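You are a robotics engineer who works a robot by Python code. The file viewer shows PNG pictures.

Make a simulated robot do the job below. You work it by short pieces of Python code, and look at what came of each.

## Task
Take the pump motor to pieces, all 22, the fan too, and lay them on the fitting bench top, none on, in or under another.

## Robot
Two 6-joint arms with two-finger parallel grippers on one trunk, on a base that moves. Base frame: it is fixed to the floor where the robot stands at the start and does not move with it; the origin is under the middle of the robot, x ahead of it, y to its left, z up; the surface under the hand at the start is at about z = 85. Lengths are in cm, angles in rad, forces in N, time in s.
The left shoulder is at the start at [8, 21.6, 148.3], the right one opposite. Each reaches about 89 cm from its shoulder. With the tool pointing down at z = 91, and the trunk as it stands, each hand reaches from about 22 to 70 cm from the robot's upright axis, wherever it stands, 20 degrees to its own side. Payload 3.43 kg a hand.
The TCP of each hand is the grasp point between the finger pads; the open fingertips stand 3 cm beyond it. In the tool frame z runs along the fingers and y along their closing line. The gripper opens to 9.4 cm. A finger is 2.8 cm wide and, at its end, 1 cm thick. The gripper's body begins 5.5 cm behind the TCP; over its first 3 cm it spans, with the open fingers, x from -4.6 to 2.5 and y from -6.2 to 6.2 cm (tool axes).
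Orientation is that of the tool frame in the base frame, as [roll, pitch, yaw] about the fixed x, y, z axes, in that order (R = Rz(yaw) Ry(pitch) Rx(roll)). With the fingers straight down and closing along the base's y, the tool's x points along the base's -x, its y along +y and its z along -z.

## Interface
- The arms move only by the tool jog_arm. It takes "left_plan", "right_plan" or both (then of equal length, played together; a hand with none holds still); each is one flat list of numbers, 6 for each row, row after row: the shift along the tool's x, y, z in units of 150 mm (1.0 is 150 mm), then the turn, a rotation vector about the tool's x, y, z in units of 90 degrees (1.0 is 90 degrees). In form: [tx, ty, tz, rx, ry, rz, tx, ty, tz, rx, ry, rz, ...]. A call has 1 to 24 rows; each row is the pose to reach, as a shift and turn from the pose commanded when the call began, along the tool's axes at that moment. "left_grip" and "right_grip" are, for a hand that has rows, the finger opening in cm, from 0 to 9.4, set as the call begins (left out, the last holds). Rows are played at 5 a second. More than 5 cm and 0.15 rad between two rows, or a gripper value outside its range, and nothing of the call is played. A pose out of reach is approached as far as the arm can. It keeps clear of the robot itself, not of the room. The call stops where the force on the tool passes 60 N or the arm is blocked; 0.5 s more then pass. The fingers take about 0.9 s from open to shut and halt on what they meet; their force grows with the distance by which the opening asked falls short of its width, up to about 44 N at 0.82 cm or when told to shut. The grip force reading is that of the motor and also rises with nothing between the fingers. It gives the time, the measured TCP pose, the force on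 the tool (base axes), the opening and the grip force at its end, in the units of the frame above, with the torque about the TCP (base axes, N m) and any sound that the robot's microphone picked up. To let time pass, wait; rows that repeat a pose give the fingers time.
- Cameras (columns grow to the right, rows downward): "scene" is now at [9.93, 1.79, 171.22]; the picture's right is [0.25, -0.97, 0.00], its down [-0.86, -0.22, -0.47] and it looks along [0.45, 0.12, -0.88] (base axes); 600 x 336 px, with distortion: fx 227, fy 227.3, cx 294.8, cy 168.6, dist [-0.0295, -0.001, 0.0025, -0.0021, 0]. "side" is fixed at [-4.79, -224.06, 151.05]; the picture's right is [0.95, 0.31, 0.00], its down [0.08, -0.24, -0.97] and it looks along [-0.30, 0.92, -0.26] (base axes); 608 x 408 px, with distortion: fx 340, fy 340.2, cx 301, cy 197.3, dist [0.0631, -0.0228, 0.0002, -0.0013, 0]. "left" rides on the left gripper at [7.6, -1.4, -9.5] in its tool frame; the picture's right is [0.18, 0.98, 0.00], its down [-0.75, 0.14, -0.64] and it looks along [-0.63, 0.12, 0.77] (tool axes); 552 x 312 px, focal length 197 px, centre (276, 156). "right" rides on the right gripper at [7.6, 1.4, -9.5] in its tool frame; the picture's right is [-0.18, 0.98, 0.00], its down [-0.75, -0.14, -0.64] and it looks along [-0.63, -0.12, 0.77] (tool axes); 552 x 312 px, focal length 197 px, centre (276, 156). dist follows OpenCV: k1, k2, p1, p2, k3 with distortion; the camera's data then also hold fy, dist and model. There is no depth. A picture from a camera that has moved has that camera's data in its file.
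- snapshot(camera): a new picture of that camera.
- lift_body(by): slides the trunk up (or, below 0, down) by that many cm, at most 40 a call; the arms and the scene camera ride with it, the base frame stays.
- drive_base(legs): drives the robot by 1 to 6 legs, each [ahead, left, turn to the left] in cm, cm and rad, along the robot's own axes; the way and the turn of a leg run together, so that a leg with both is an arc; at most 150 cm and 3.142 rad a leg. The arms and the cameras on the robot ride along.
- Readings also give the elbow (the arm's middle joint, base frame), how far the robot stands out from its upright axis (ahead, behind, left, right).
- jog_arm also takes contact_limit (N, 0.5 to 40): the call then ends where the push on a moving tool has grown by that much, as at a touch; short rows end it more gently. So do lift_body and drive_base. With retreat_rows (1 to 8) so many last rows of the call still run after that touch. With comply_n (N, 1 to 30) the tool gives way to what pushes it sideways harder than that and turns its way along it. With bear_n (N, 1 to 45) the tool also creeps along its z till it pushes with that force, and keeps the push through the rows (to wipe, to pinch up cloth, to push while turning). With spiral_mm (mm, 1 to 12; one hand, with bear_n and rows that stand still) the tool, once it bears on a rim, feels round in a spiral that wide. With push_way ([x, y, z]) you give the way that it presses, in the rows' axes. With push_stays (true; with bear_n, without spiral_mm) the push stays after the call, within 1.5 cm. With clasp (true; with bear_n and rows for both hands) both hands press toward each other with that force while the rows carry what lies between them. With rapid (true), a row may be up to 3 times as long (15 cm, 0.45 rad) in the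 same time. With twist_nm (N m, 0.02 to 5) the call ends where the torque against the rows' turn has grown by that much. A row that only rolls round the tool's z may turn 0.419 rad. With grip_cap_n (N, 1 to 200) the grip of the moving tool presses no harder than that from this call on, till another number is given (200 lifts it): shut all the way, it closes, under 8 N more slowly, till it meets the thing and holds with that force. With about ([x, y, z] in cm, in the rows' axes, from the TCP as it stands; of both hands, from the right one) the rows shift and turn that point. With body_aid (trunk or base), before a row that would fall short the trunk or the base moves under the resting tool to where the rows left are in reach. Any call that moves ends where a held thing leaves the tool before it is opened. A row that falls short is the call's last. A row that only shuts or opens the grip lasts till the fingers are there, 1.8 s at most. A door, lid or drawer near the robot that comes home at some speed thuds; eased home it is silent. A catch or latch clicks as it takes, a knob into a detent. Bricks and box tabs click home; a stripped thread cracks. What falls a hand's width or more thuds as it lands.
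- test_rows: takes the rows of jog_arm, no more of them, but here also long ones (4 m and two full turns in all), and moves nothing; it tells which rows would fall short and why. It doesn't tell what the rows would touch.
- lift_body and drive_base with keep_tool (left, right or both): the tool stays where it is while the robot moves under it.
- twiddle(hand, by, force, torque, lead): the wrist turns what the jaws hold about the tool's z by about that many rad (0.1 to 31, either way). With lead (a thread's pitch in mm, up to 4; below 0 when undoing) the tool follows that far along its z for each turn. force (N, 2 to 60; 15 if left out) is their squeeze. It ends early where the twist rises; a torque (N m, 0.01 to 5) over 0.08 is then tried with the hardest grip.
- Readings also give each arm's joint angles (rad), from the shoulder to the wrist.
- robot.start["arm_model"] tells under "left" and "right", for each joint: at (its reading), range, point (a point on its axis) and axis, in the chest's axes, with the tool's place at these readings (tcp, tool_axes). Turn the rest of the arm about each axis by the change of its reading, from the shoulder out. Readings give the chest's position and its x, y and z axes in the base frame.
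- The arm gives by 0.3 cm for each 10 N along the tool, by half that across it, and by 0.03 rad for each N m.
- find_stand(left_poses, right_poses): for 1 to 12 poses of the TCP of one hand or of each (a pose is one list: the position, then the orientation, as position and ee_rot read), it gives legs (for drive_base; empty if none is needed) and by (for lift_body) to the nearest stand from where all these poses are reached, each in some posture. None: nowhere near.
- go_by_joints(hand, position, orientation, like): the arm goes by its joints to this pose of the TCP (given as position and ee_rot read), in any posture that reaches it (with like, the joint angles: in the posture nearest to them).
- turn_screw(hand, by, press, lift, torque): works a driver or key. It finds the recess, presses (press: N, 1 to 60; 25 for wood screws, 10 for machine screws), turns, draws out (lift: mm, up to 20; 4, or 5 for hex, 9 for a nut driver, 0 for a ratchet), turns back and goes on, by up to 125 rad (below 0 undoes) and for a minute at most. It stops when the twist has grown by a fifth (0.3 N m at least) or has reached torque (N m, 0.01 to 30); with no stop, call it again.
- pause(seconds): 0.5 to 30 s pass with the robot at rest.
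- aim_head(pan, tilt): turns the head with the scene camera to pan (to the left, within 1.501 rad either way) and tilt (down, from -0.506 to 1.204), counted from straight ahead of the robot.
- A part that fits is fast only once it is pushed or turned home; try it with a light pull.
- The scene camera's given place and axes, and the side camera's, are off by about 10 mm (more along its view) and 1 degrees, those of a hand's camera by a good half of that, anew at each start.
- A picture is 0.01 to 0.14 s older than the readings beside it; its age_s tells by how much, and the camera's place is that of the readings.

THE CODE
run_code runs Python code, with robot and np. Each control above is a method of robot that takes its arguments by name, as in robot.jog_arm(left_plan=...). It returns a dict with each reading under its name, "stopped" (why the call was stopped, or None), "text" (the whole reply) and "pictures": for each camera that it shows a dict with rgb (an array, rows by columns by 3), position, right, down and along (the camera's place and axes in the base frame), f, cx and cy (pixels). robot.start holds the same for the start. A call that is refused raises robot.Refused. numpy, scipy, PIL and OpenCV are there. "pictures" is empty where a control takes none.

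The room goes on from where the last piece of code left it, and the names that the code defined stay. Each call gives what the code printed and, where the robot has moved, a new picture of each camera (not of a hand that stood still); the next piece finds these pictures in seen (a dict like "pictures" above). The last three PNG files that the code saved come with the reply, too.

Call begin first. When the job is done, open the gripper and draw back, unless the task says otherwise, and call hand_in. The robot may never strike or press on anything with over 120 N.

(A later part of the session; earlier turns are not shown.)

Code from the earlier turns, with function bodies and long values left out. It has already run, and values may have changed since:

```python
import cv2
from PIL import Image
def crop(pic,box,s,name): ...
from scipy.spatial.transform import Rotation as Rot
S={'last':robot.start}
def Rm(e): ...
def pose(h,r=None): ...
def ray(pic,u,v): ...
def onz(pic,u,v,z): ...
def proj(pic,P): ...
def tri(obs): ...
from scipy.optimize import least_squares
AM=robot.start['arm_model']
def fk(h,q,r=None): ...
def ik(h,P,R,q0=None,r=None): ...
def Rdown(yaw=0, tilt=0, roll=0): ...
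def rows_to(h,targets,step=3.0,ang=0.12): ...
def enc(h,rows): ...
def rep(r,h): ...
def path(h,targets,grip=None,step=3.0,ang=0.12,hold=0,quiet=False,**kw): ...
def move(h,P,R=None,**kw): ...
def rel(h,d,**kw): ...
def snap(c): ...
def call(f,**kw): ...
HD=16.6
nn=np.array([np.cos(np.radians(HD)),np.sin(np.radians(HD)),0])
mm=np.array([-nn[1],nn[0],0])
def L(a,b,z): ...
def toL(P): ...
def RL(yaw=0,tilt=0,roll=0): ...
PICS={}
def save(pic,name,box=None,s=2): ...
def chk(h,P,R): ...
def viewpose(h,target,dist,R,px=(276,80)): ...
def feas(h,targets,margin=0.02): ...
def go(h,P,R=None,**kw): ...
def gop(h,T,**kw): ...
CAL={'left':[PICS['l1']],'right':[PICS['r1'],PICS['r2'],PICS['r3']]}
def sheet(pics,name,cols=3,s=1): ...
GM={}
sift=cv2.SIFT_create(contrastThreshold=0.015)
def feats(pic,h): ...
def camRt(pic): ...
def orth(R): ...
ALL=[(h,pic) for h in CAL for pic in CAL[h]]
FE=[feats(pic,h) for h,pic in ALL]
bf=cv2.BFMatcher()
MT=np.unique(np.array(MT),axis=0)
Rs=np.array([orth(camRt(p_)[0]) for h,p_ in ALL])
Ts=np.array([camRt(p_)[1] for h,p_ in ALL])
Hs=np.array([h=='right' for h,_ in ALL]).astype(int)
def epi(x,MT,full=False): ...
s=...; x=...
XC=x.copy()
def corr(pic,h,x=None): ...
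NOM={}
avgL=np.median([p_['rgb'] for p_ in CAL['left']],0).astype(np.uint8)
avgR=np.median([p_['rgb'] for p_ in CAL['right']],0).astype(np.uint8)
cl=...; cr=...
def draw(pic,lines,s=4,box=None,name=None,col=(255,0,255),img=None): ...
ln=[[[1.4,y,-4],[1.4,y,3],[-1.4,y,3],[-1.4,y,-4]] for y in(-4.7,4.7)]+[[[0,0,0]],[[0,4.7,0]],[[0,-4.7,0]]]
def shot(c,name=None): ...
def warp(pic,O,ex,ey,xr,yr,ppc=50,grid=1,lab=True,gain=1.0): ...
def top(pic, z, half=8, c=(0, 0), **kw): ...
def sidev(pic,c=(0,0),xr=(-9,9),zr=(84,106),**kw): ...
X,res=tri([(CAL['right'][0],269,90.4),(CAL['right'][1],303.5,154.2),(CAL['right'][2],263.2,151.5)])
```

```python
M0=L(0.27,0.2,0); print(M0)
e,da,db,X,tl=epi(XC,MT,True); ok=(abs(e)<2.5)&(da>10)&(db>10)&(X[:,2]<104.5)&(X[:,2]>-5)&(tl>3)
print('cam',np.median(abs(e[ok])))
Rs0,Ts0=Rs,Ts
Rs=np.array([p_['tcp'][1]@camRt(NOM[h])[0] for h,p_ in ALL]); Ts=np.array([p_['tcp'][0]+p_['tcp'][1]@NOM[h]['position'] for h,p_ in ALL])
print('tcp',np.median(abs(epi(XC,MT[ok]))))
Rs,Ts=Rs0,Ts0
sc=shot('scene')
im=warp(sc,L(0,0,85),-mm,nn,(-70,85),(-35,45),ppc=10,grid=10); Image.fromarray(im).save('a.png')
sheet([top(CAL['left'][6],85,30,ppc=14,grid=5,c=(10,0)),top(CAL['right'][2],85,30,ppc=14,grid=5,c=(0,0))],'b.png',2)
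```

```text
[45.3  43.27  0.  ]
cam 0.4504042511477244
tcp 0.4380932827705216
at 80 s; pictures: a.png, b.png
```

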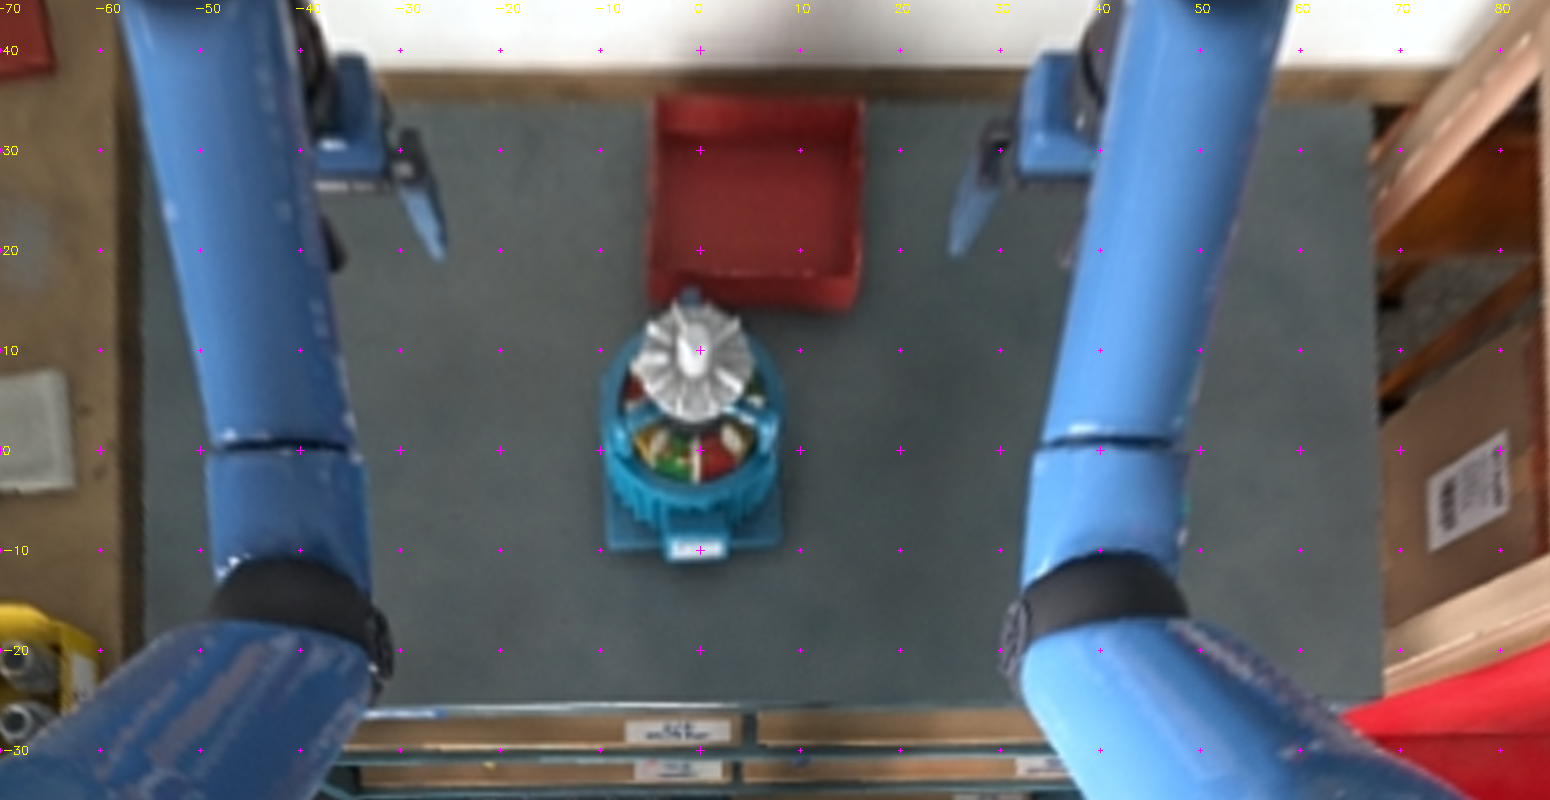

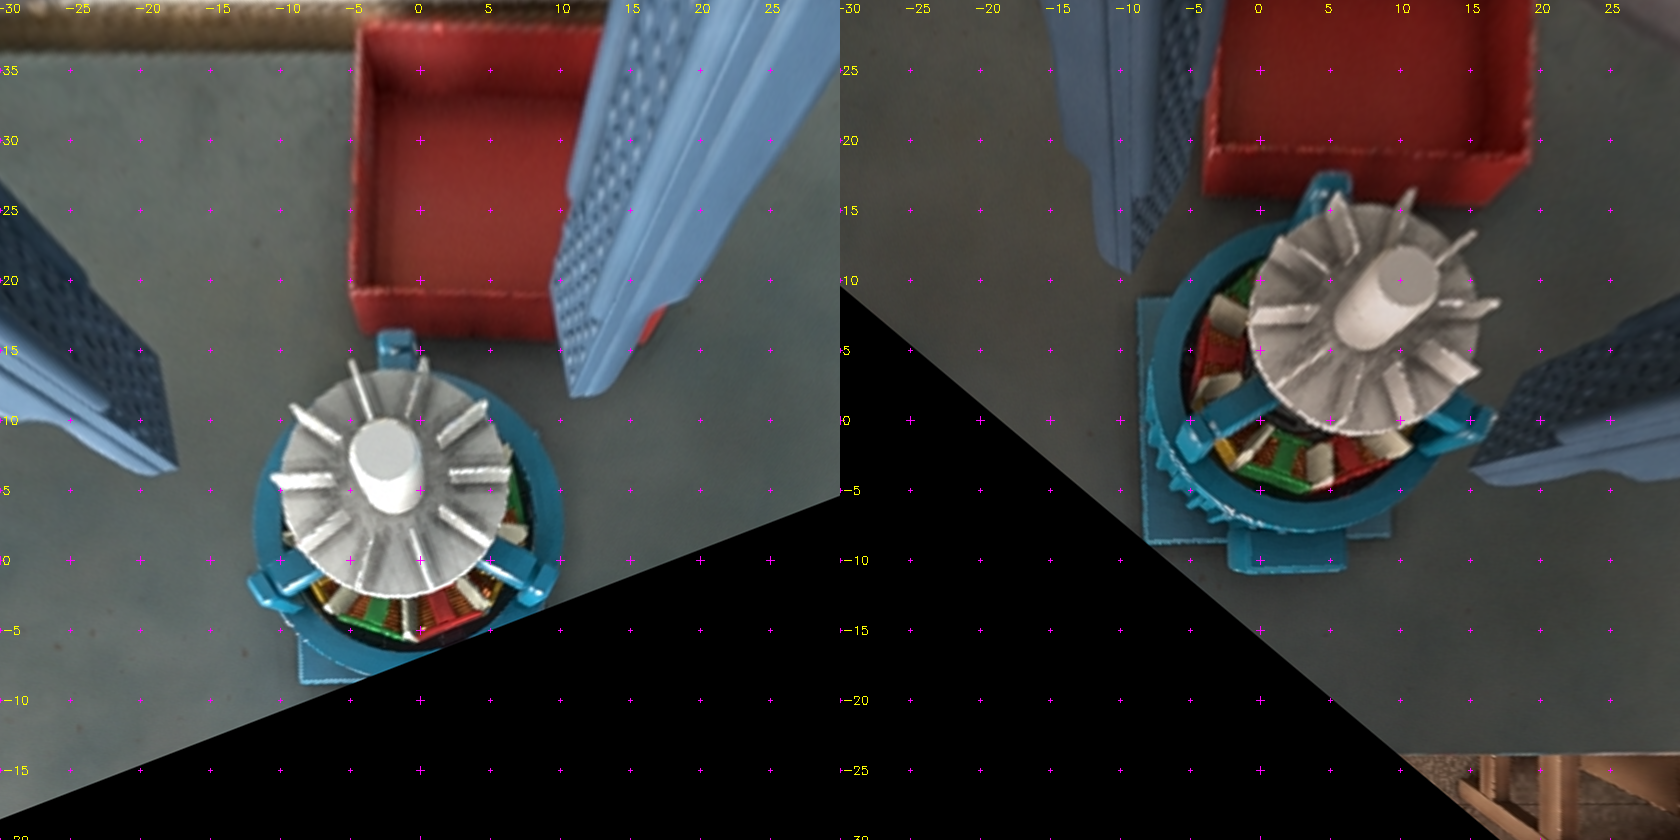

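```python
def shot(c,name=None):
    r=robot.snapshot(camera=c); pic=r['pictures'][c]
    if c in('left','right'):
        P,R=pose(c); Rn,tn=camRt(NOM[c]); Rc,tc=camRt(pic); Rc=orth(Rc)
        Ra=orth(Rc+R@Rn); ta=(tc+P+R@tn)/2
        pic=dict(pic); pic.update(position=ta,right=Ra[:,0],down=Ra[:,1],along=Ra[:,2])
        Rt=Ra@Rn.T; pic['tcp']=(ta-Rt@tn,Rt); pic=corr(pic,c)
    if name: PICS[name]=pic
    return pic
def rep(r,h):
    P,R=pose(h,r); F=np.array(r[h+'_contact_force']); T=np.array(r[h+'_ft_torque'])
    e=Rot.from_matrix(R@np.diag([-1.,1,-1])).as_euler('xyz',degrees=True)
    print(f"t{r['t']:.0f} {h} L",toL(P),f'yaw {(e[2]-HD+180)%360-180:.1f} tilt {-e[1]:.1f} roll {e[0]:.1f}','F',np.round([F@nn,F@mm,F[2]],1),'T',np.round([T@nn,T@mm,T[2]],2),'gap',r[h+'_finger_gap'],'gf',r[h+'_grip_force'],'stop',r['stopped'])
    for l in r['text'].split('\n'):
        k=l.split(':')[0]
        if k not in robot.start and l.strip(): print('   >>',l)
RW=RL(-65,45); PW=viewpose('left',L(0,0,96),28,RW,(276,135)); print(toL(PW))
gop('left',[(L(-8,20,106),RL(-50,35)),(PW,RW)])
gop('right',[(L(2,-10,110.5),RL(20,0)),(L(0,0,110),RL(20,0))],grip=5)
go('right',L(0,0,106.5),RL(20,0),hold=2,step=1.5)
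a=shot('left');b=shot('right')
sheet([sidev(a,xr=(-8,8),zr=(94,110)),top(b,103.15,8)],'a.png',2); print(toL(b['tcp'][0]))
```

```text
[ -7.79  13.14 100.3 ]
t83 left L [ -7.75  13.04 100.09] yaw -65.3 tilt 45.0 roll 0.5 F [-1.   0.5 -0.2] T [-0.02 -0.03  0.01] gap 9.39 gf 0.0 stop None
   >> left joints allow a turn about the tool's z of: [1.745, -4.189]
t85 right L [ -0.28   0.   109.94] yaw 19.9 tilt -0.2 roll -0.1 F [0.3 0.4 0.4] T [ 0.01 -0.   -0.03] gap 4.97 gf 0.0 stop None
   >> right joints allow a turn about the tool's z of: [2.967, -2.967]
t86 right L [  0.07   0.1  106.53] yaw 19.9 tilt -0.2 roll -0.0 F [-0.1 -0.3 -0.1] T [ 0.01 -0.    0.01] gap 4.97 gf 0.0 stop None
   >> left_mean force: [0.09, -0.1, -0.23]
   >> right_mean force: [0.19, 0.0, -0.34]
   >> right joints allow a turn about the tool's z of: [2.967, -2.967]
[  0.06   0.18 106.5 ]
at 87 s; pictures: scene, right, left, side, a.png
```

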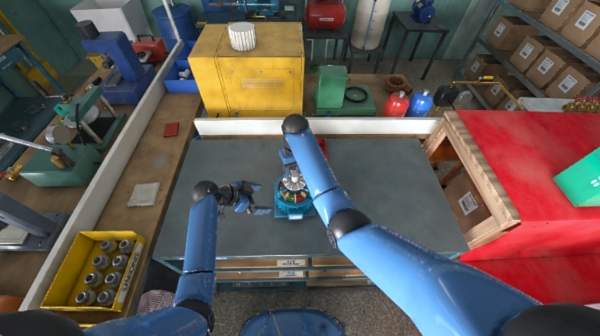

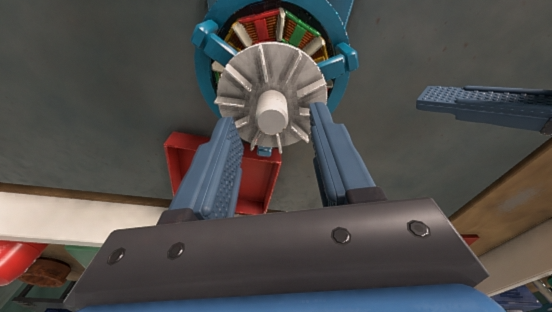

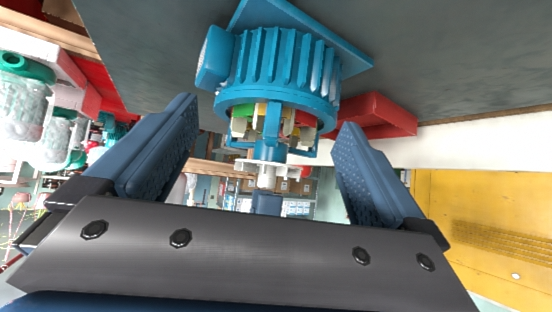

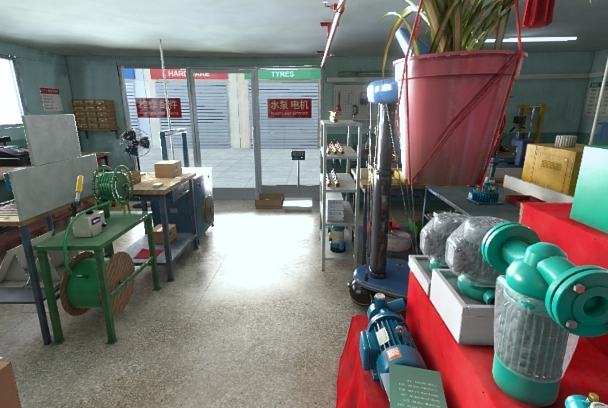

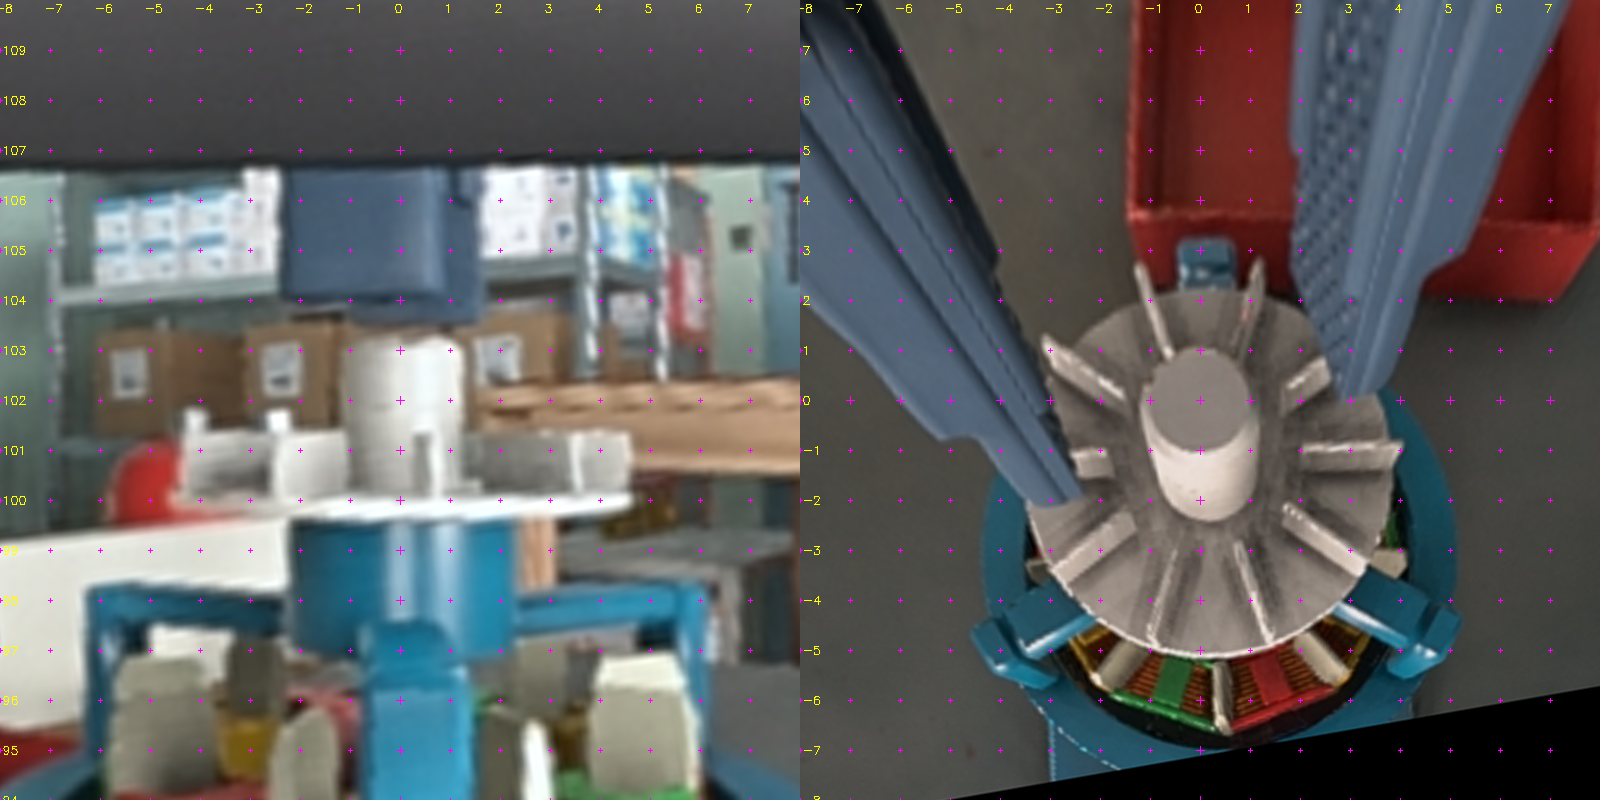

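```python
def rep(r,h):
    P,R=pose(h,r); F=np.array(r.get(h+'_mean force',r[h+'_contact_force'])); T=np.array(r[h+'_ft_torque'])
    e=Rot.from_matrix(R@np.diag([-1.,1,-1])).as_euler('xyz',degrees=True)
    print(f"t{r['t']:.0f} {h} L",toL(P),f'yaw {(e[2]-HD+180)%360-180:.1f} tilt {-e[1]:.1f} roll {e[0]:.1f}','F',np.round([F@nn,F@mm,F[2]],1),'T',np.round([T@nn,T@mm,T[2]],2),'gap',r[h+'_finger_gap'],'gf',r[h+'_grip_force'],'stop',r['stopped'])
    for l in r['text'].split('\n'):
        k=l.split(':')[0]
        if k not in robot.start and l.strip() and 'mean force' not in k and 'allow a turn' not in k: print('   >>',l)
def grip(h,g,n=3,cap=None,**kw):
    a={h+'_plan':[0.]*6*n,h+'_grip':float(g)}
    if cap: a['grip_cap_n']=cap
    r=robot.jog_arm(**a,**kw); S['last']=r; rep(r,h); return r
go('right',L(0,0,104.5),RL(20,0),contact_limit=5,hold=1)
grip('right',0,n=5,cap=30)
r=rel('right',[0,0,0.8],step=0.2,contact_limit=12,hold=2)
a=shot('left');b=shot('right')
sheet([sidev(a,xr=(-8,8),zr=(90,106)),top(b,103.15,8)],'a.png',2)
```

```text
t88 right L [ -0.02   0.01 104.46] yaw 19.9 tilt -0.2 roll -0.0 F [-0.5  0.3  0.5] T [0.   0.   0.04] gap 4.97 gf 0.0 stop None
t91 right L [ -0.02   0.01 104.41] yaw 20.5 tilt 0.2 roll 0.3 F [-0.4  0.3  0.1] T [-0.01  0.02  0.03] gap 2.29 gf 26.3 stop None
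t92 right L [  0.14  -0.13 104.87] yaw 20.3 tilt 0.1 roll 0.4 F [ -1.4   0.8 -10.8] T [ 0.04  0.09 -0.03] gap 2.29 gf 27.1 stop None
at 92 s; pictures: scene, right, side, a.png
```

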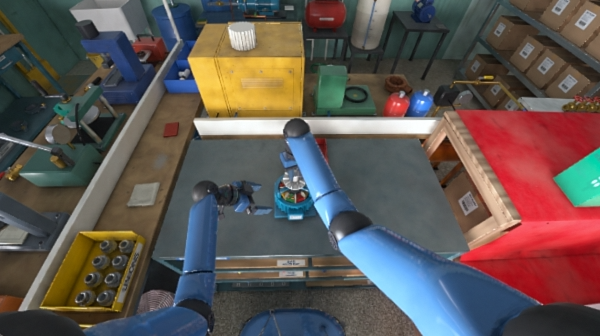

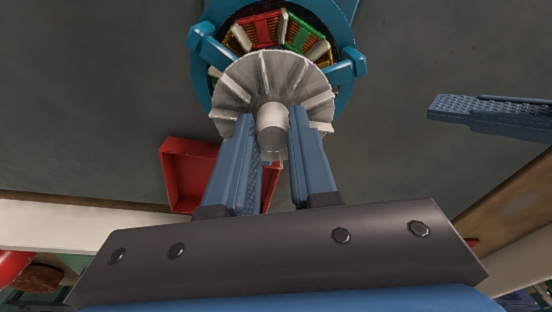

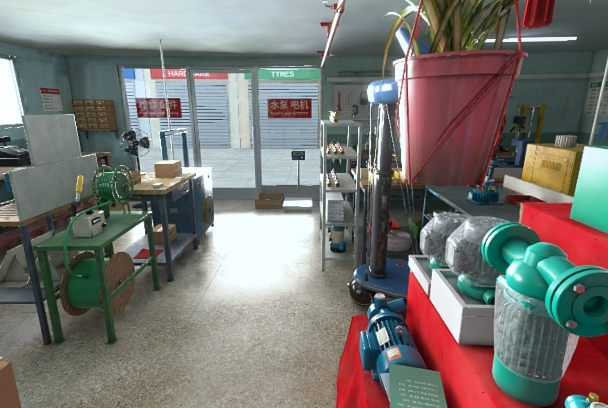

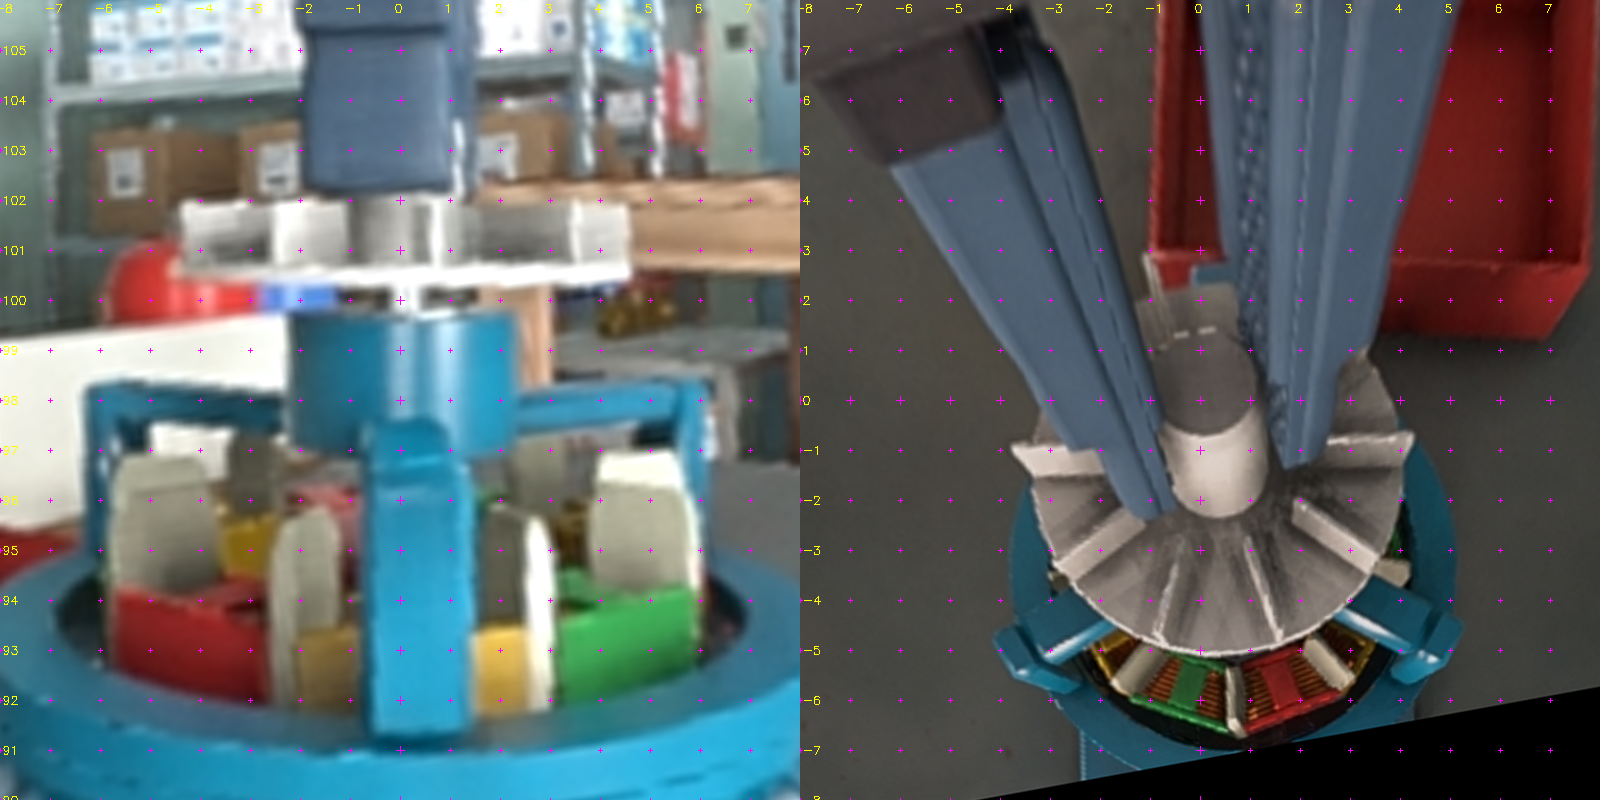

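```python
for i in range(2):
    P=pose('right')[0]
    r=move('right',L(0,0,P[2]+0.5),RL(20,0),step=0.2,contact_limit=8,hold=2)
a2=shot('left');b2=shot('right')
sheet([sidev(a,xr=(-8,8),zr=(90,106)),sidev(a2,xr=(-8,8),zr=(90,106)),top(b,93,8,gain=1.5),top(b2,93,8,gain=1.5)],'a.png',2)
```

```text
t93 right L [  0.03   0.09 105.32] yaw 20.0 tilt -0.1 roll -0.0 F [  0.4  -0.7 -10. ] T [ 0.01 -0.01  0.03] gap 2.29 gf 27.1 stop None
t95 right L [ -0.02   0.05 105.82] yaw 20.0 tilt 0.1 roll 0.1 F [  0.3  -0.  -10. ] T [ 0.12 -0.09 -0.02] gap 2.29 gf 27.2 stop None
at 95 s; pictures: scene, right, side, a.png
```

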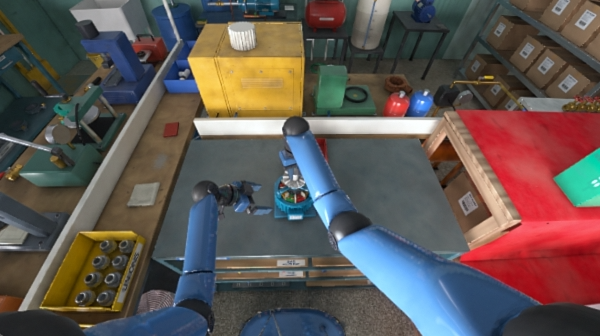

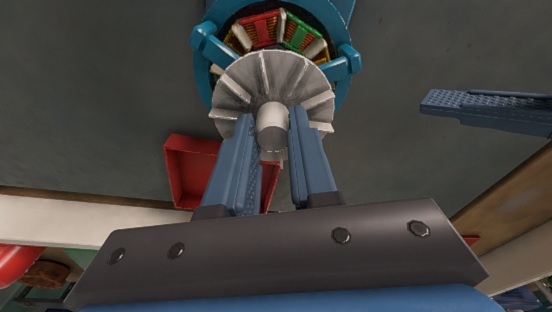

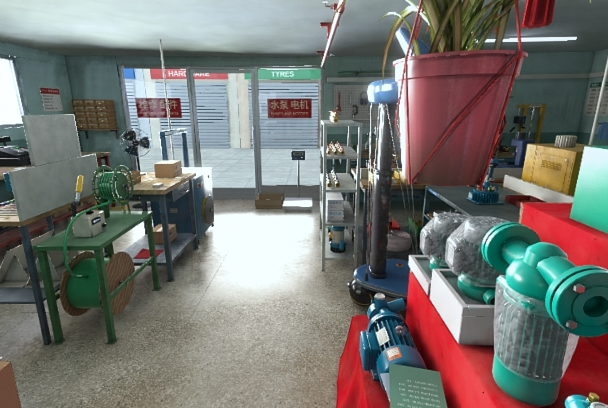

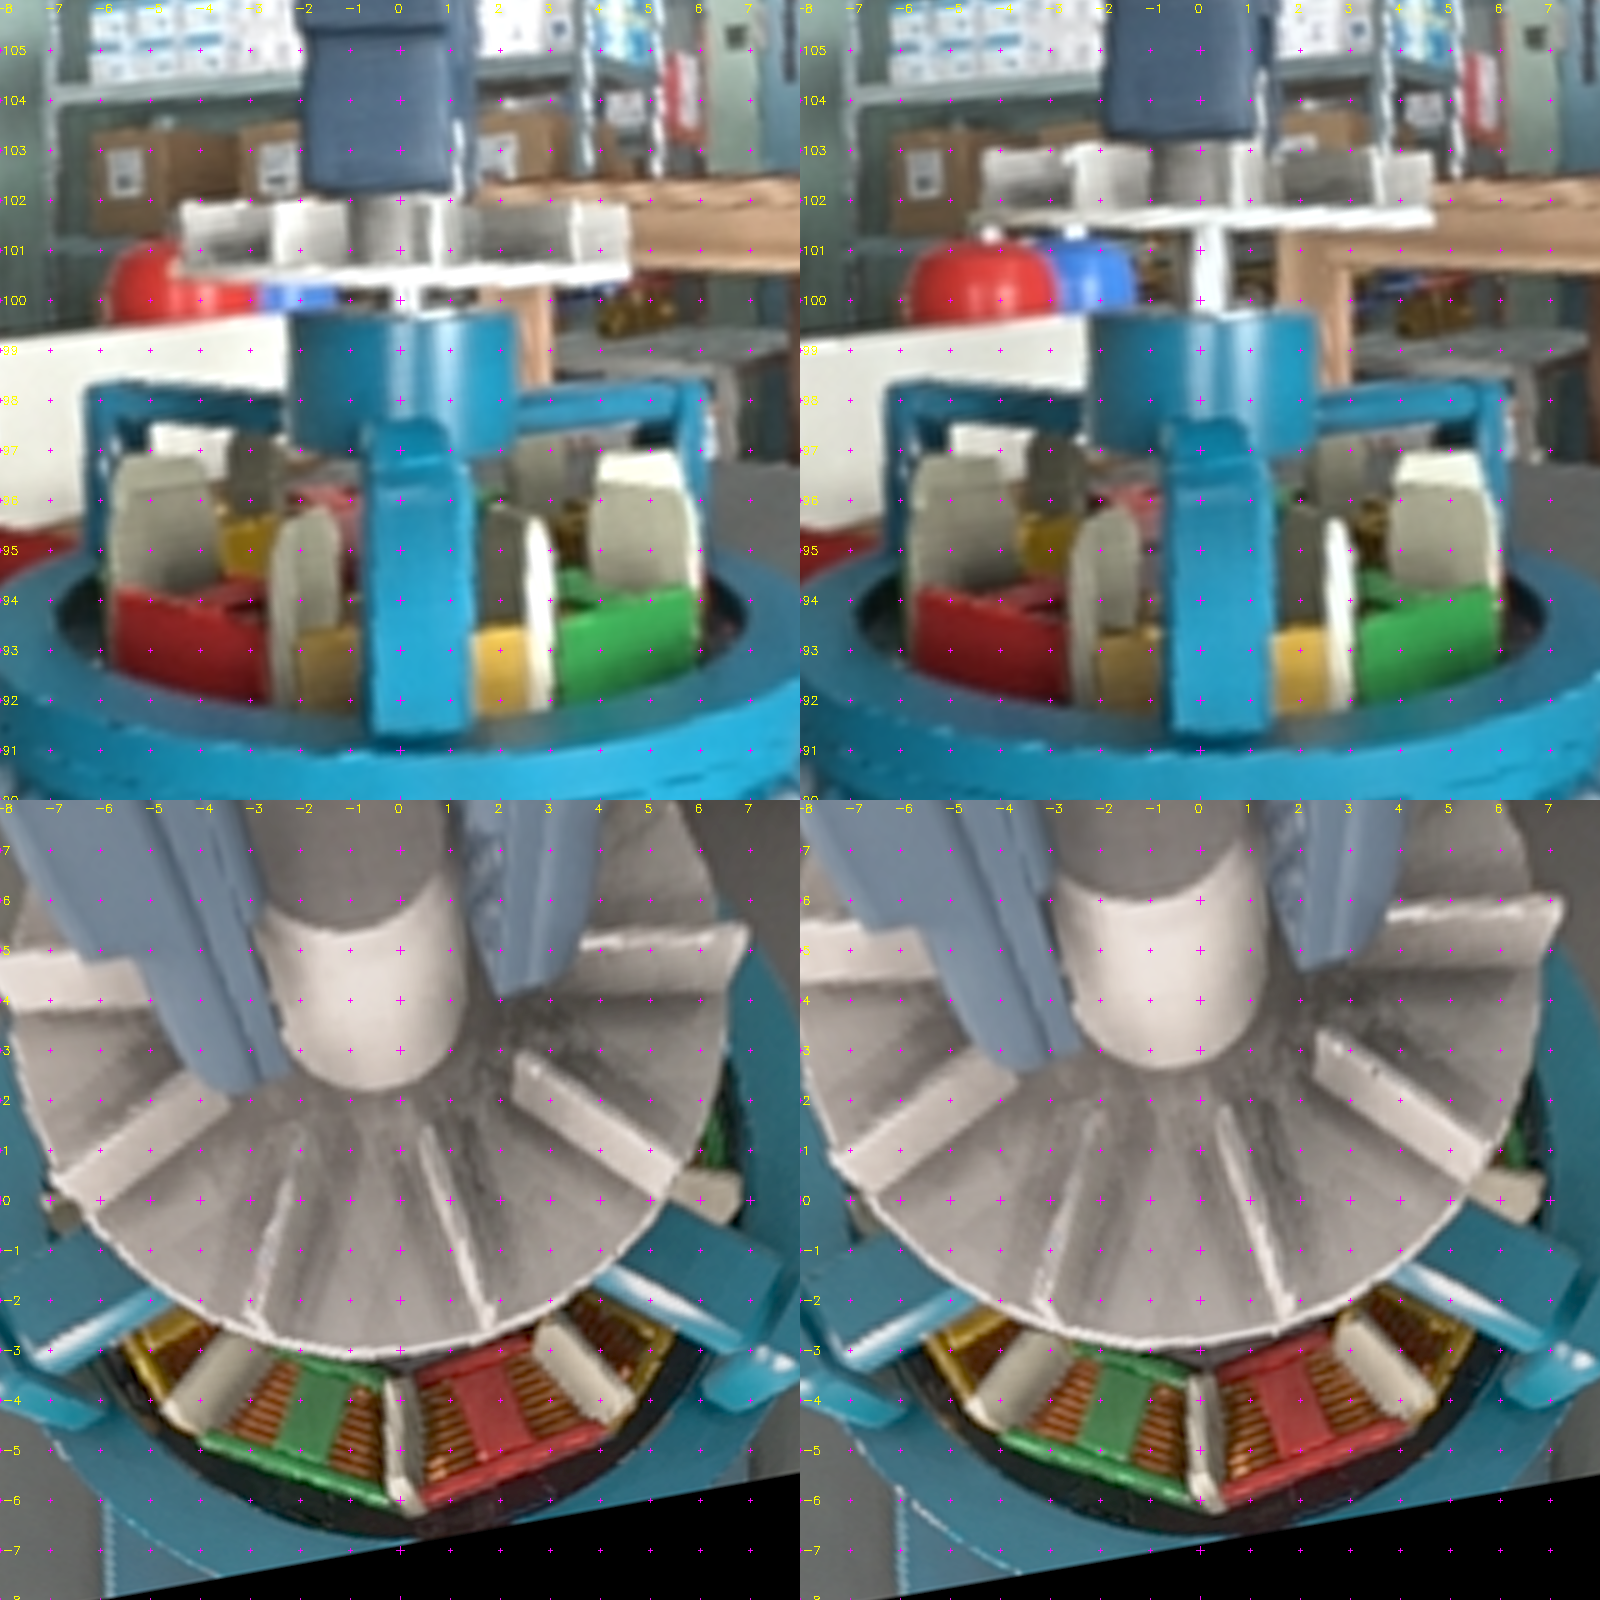

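```python
r=rel('right',[0,0,-0.3],step=0.15,hold=3)
a3=shot('left')
d=np.abs(a3['rgb'].astype(int)-a['rgb']).sum(2)
sheet([sidev(PICS.get('x',a),xr=(-5,5),zr=(92,102),ppc=80,grid=0,gain=1.6),sidev(a3,xr=(-5,5),zr=(92,102),ppc=80,grid=0,gain=1.6)],'a.png',2)
```

```text
t96 right L [ -0.11   0.02 105.63] yaw 20.0 tilt 0.1 roll -0.0 F [ 1.2 -0.  -9.6] T [ 0.07 -0.11  0.  ] gap 2.29 gf 26.6 stop None
at 96 s; pictures: scene, right, side, a.png
```

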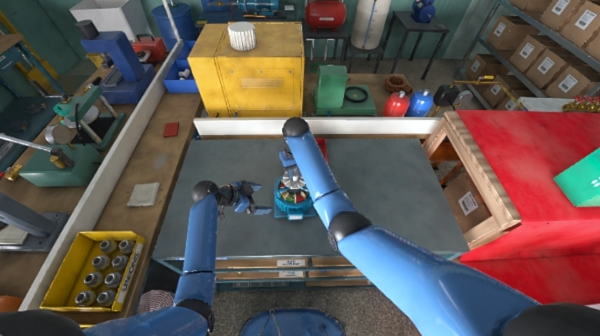

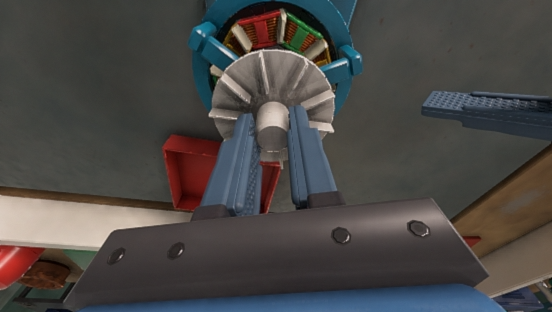

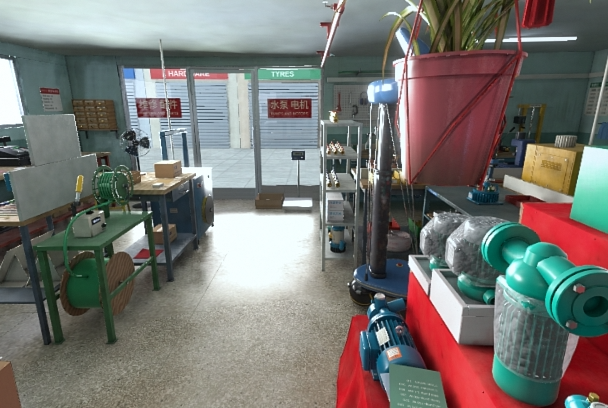

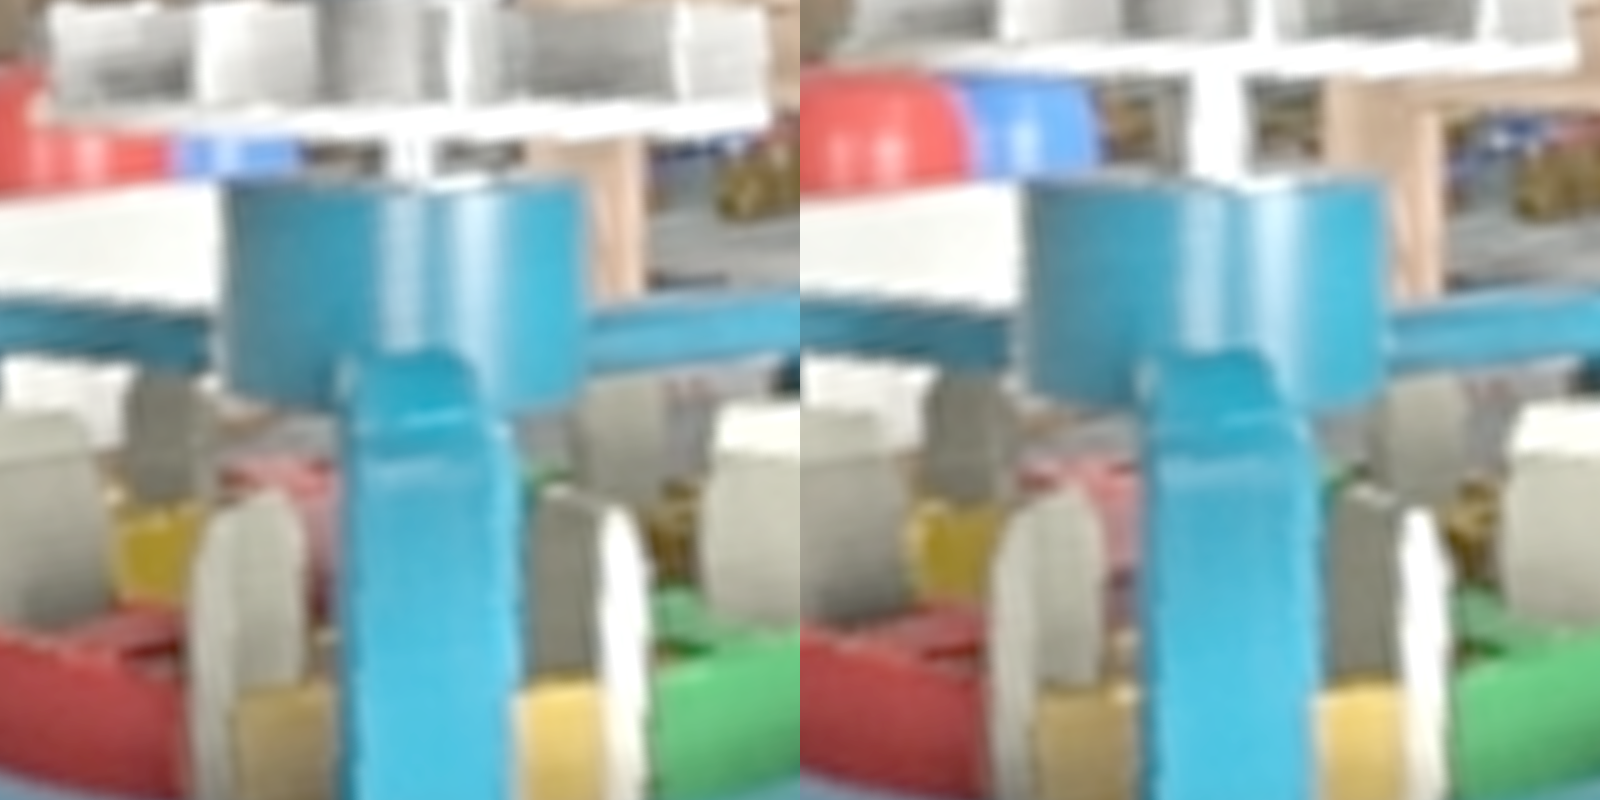

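```python
RW2=RL(-105,35); PW2=viewpose('left',L(0,0,95),28,RW2,(276,120)); print(toL(PW2))
gop('left',[(L(-4,16.5,102),RL(-80,40)),(PW2,RW2)],hold=2)
a4=shot('left')
r=move('right',L(0,0,104.45),RL(20,0),step=0.3,hold=3,contact_limit=15)
a5=shot('left')
sheet([sidev(a4,xr=(-7,7),zr=(90,104),ppc=60,gain=1.4),sidev(a5,xr=(-7,7),zr=(90,104),ppc=60,gain=1.4)],'a.png',2)
```

```text
[  2.33  13.28 103.78]
t98 left L [  2.33  13.21 103.79] yaw -104.8 tilt 34.9 roll -0.5 F [-0.1 -0.1  0.1] T [ 0.04 -0.02  0.04] gap 9.39 gf 0.1 stop None
t101 right L [ -0.07  -0.04 104.65] yaw 20.0 tilt 0.1 roll -0.0 F [  0.    0.3 -10. ] T [ 0.07 -0.08  0.01] gap 2.29 gf 27.1 stop None
at 101 s; pictures: scene, right, left, side, a.png
```

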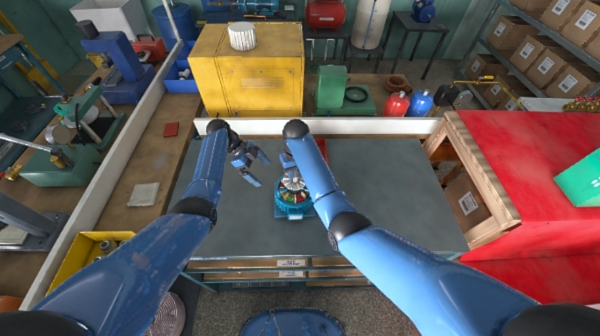

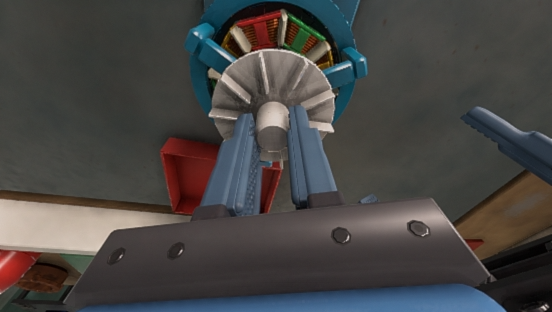

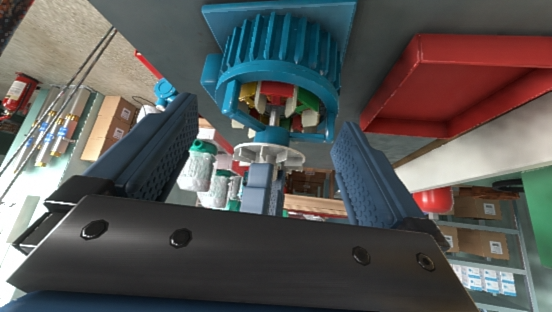

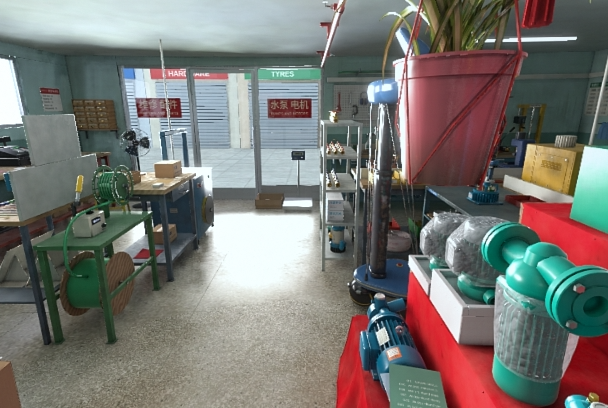

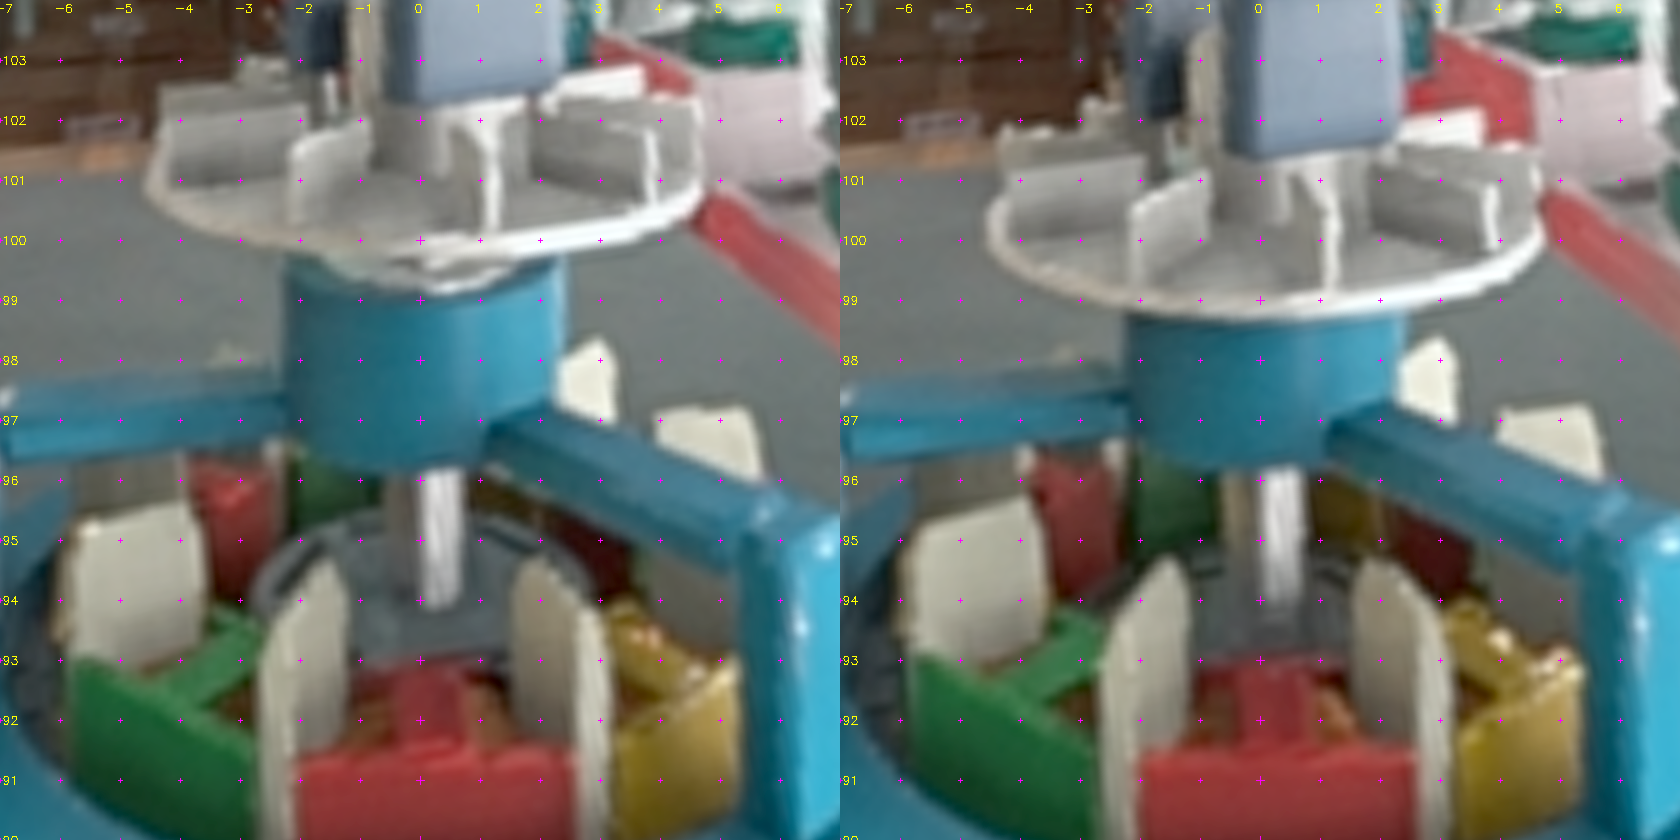

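```python
Rz180=np.diag([-1.,-1,1])
def ikmulti(h,P,R,n=12):
    rng=np.random.default_rng(0); rg=np.array(AM[h]['range']); out=[]
    for i in range(n):
        q0=np.array(S['last'][h+'_joint angles']) if i==0 else rng.uniform(rg[:,0],rg[:,1]+1e-9)
        q,e=ik(h,P,R,q0)
        if e<0.05 and not any(np.abs(q-o).max()<0.05 for o in out): out.append(q)
    return out
for az in (100,120,140,160,180):
    for up in (0,1):
        R=RL(az-180,90)@(Rz180 if up else np.eye(3)); P=L(0,0,101.5)-1.3*R[:,2]
        print(az,up,[np.round(q,2).tolist() for q in ikmulti('left',P,R)])
print(S['last']['left_joint angles'])
```

```text
100 0 []
100 1 []
120 0 [[-0.08, 0.26, 0.0, 0.95, 1.82, -1.0, -2.01], [-0.08, 0.26, 0.0, 0.95, -1.32, 1.0, 1.13]]
120 1 [[-0.08, 0.26, 0.0, 0.95, -1.32, 1.0, -2.01], [-0.08, 0.26, 0.0, 0.95, 1.82, -1.0, 1.13]]
140 0 [[-0.23, 0.09, 0.0, 1.17, 2.13, -0.54, -2.2], [-0.23, 0.1, 0.0, 1.17, -1.01, 0.54, 0.94]]
140 1 [[-0.23, 0.09, 0.0, 1.17, -1.01, 0.54, -2.2], [-0.23, 0.09, 0.0, 1.17, 2.13, -0.54, 0.94]]
160 0 [[-0.44, 0.05, 0.0, 1.22, 0.34, 0.32, -0.32]]
160 1 [[-0.44, 0.05, 0.0, 1.22, -2.8, -0.32, -0.32]]
180 0 [[-0.64, 0.14, 0.0, 1.11, 1.17, 0.71, -1.07]]
180 1 [[-0.64, 0.14, 0.0, 1.11, -1.97, -0.71, -1.07]]
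[0.044, 0.679, 0.0, 0.888, 0.588, -1.742, -1.817]
at 101 s; pictures: none, as the robot has not moved
```

```python
AZ=125; RH=RL(AZ-180,90); uH=RH[:,2]
PH=lambda d,z: L(0,0,z)-d*uH
gop('left',[(L(-6,17,104),RL(-70,50)),(PH(12,101.6),RH)],hold=2,grip=4)
print(S['last']['left_joint angles'])
a=shot('left'); sc=shot('scene'); b=shot('right')
save(sc,'b.png',(200,140,340,250),8)
Image.fromarray(sidev(a,xr=(-9,9),zr=(90,110),ppc=45,gain=1.3)).save('a.png')
```

```text
t104 left L [ -6.88   9.92 101.48] yaw -146.0 tilt 89.7 roll 91.1 F [ 0.  -0.2 -0.2] T [-0.02  0.03  0.  ] gap 4.03 gf 0.0 stop None
[0.131, 0.007, 0.0, 1.271, 1.726, -1.1, -1.908]
at 104 s; pictures: scene, left, side, b.png, a.png
```

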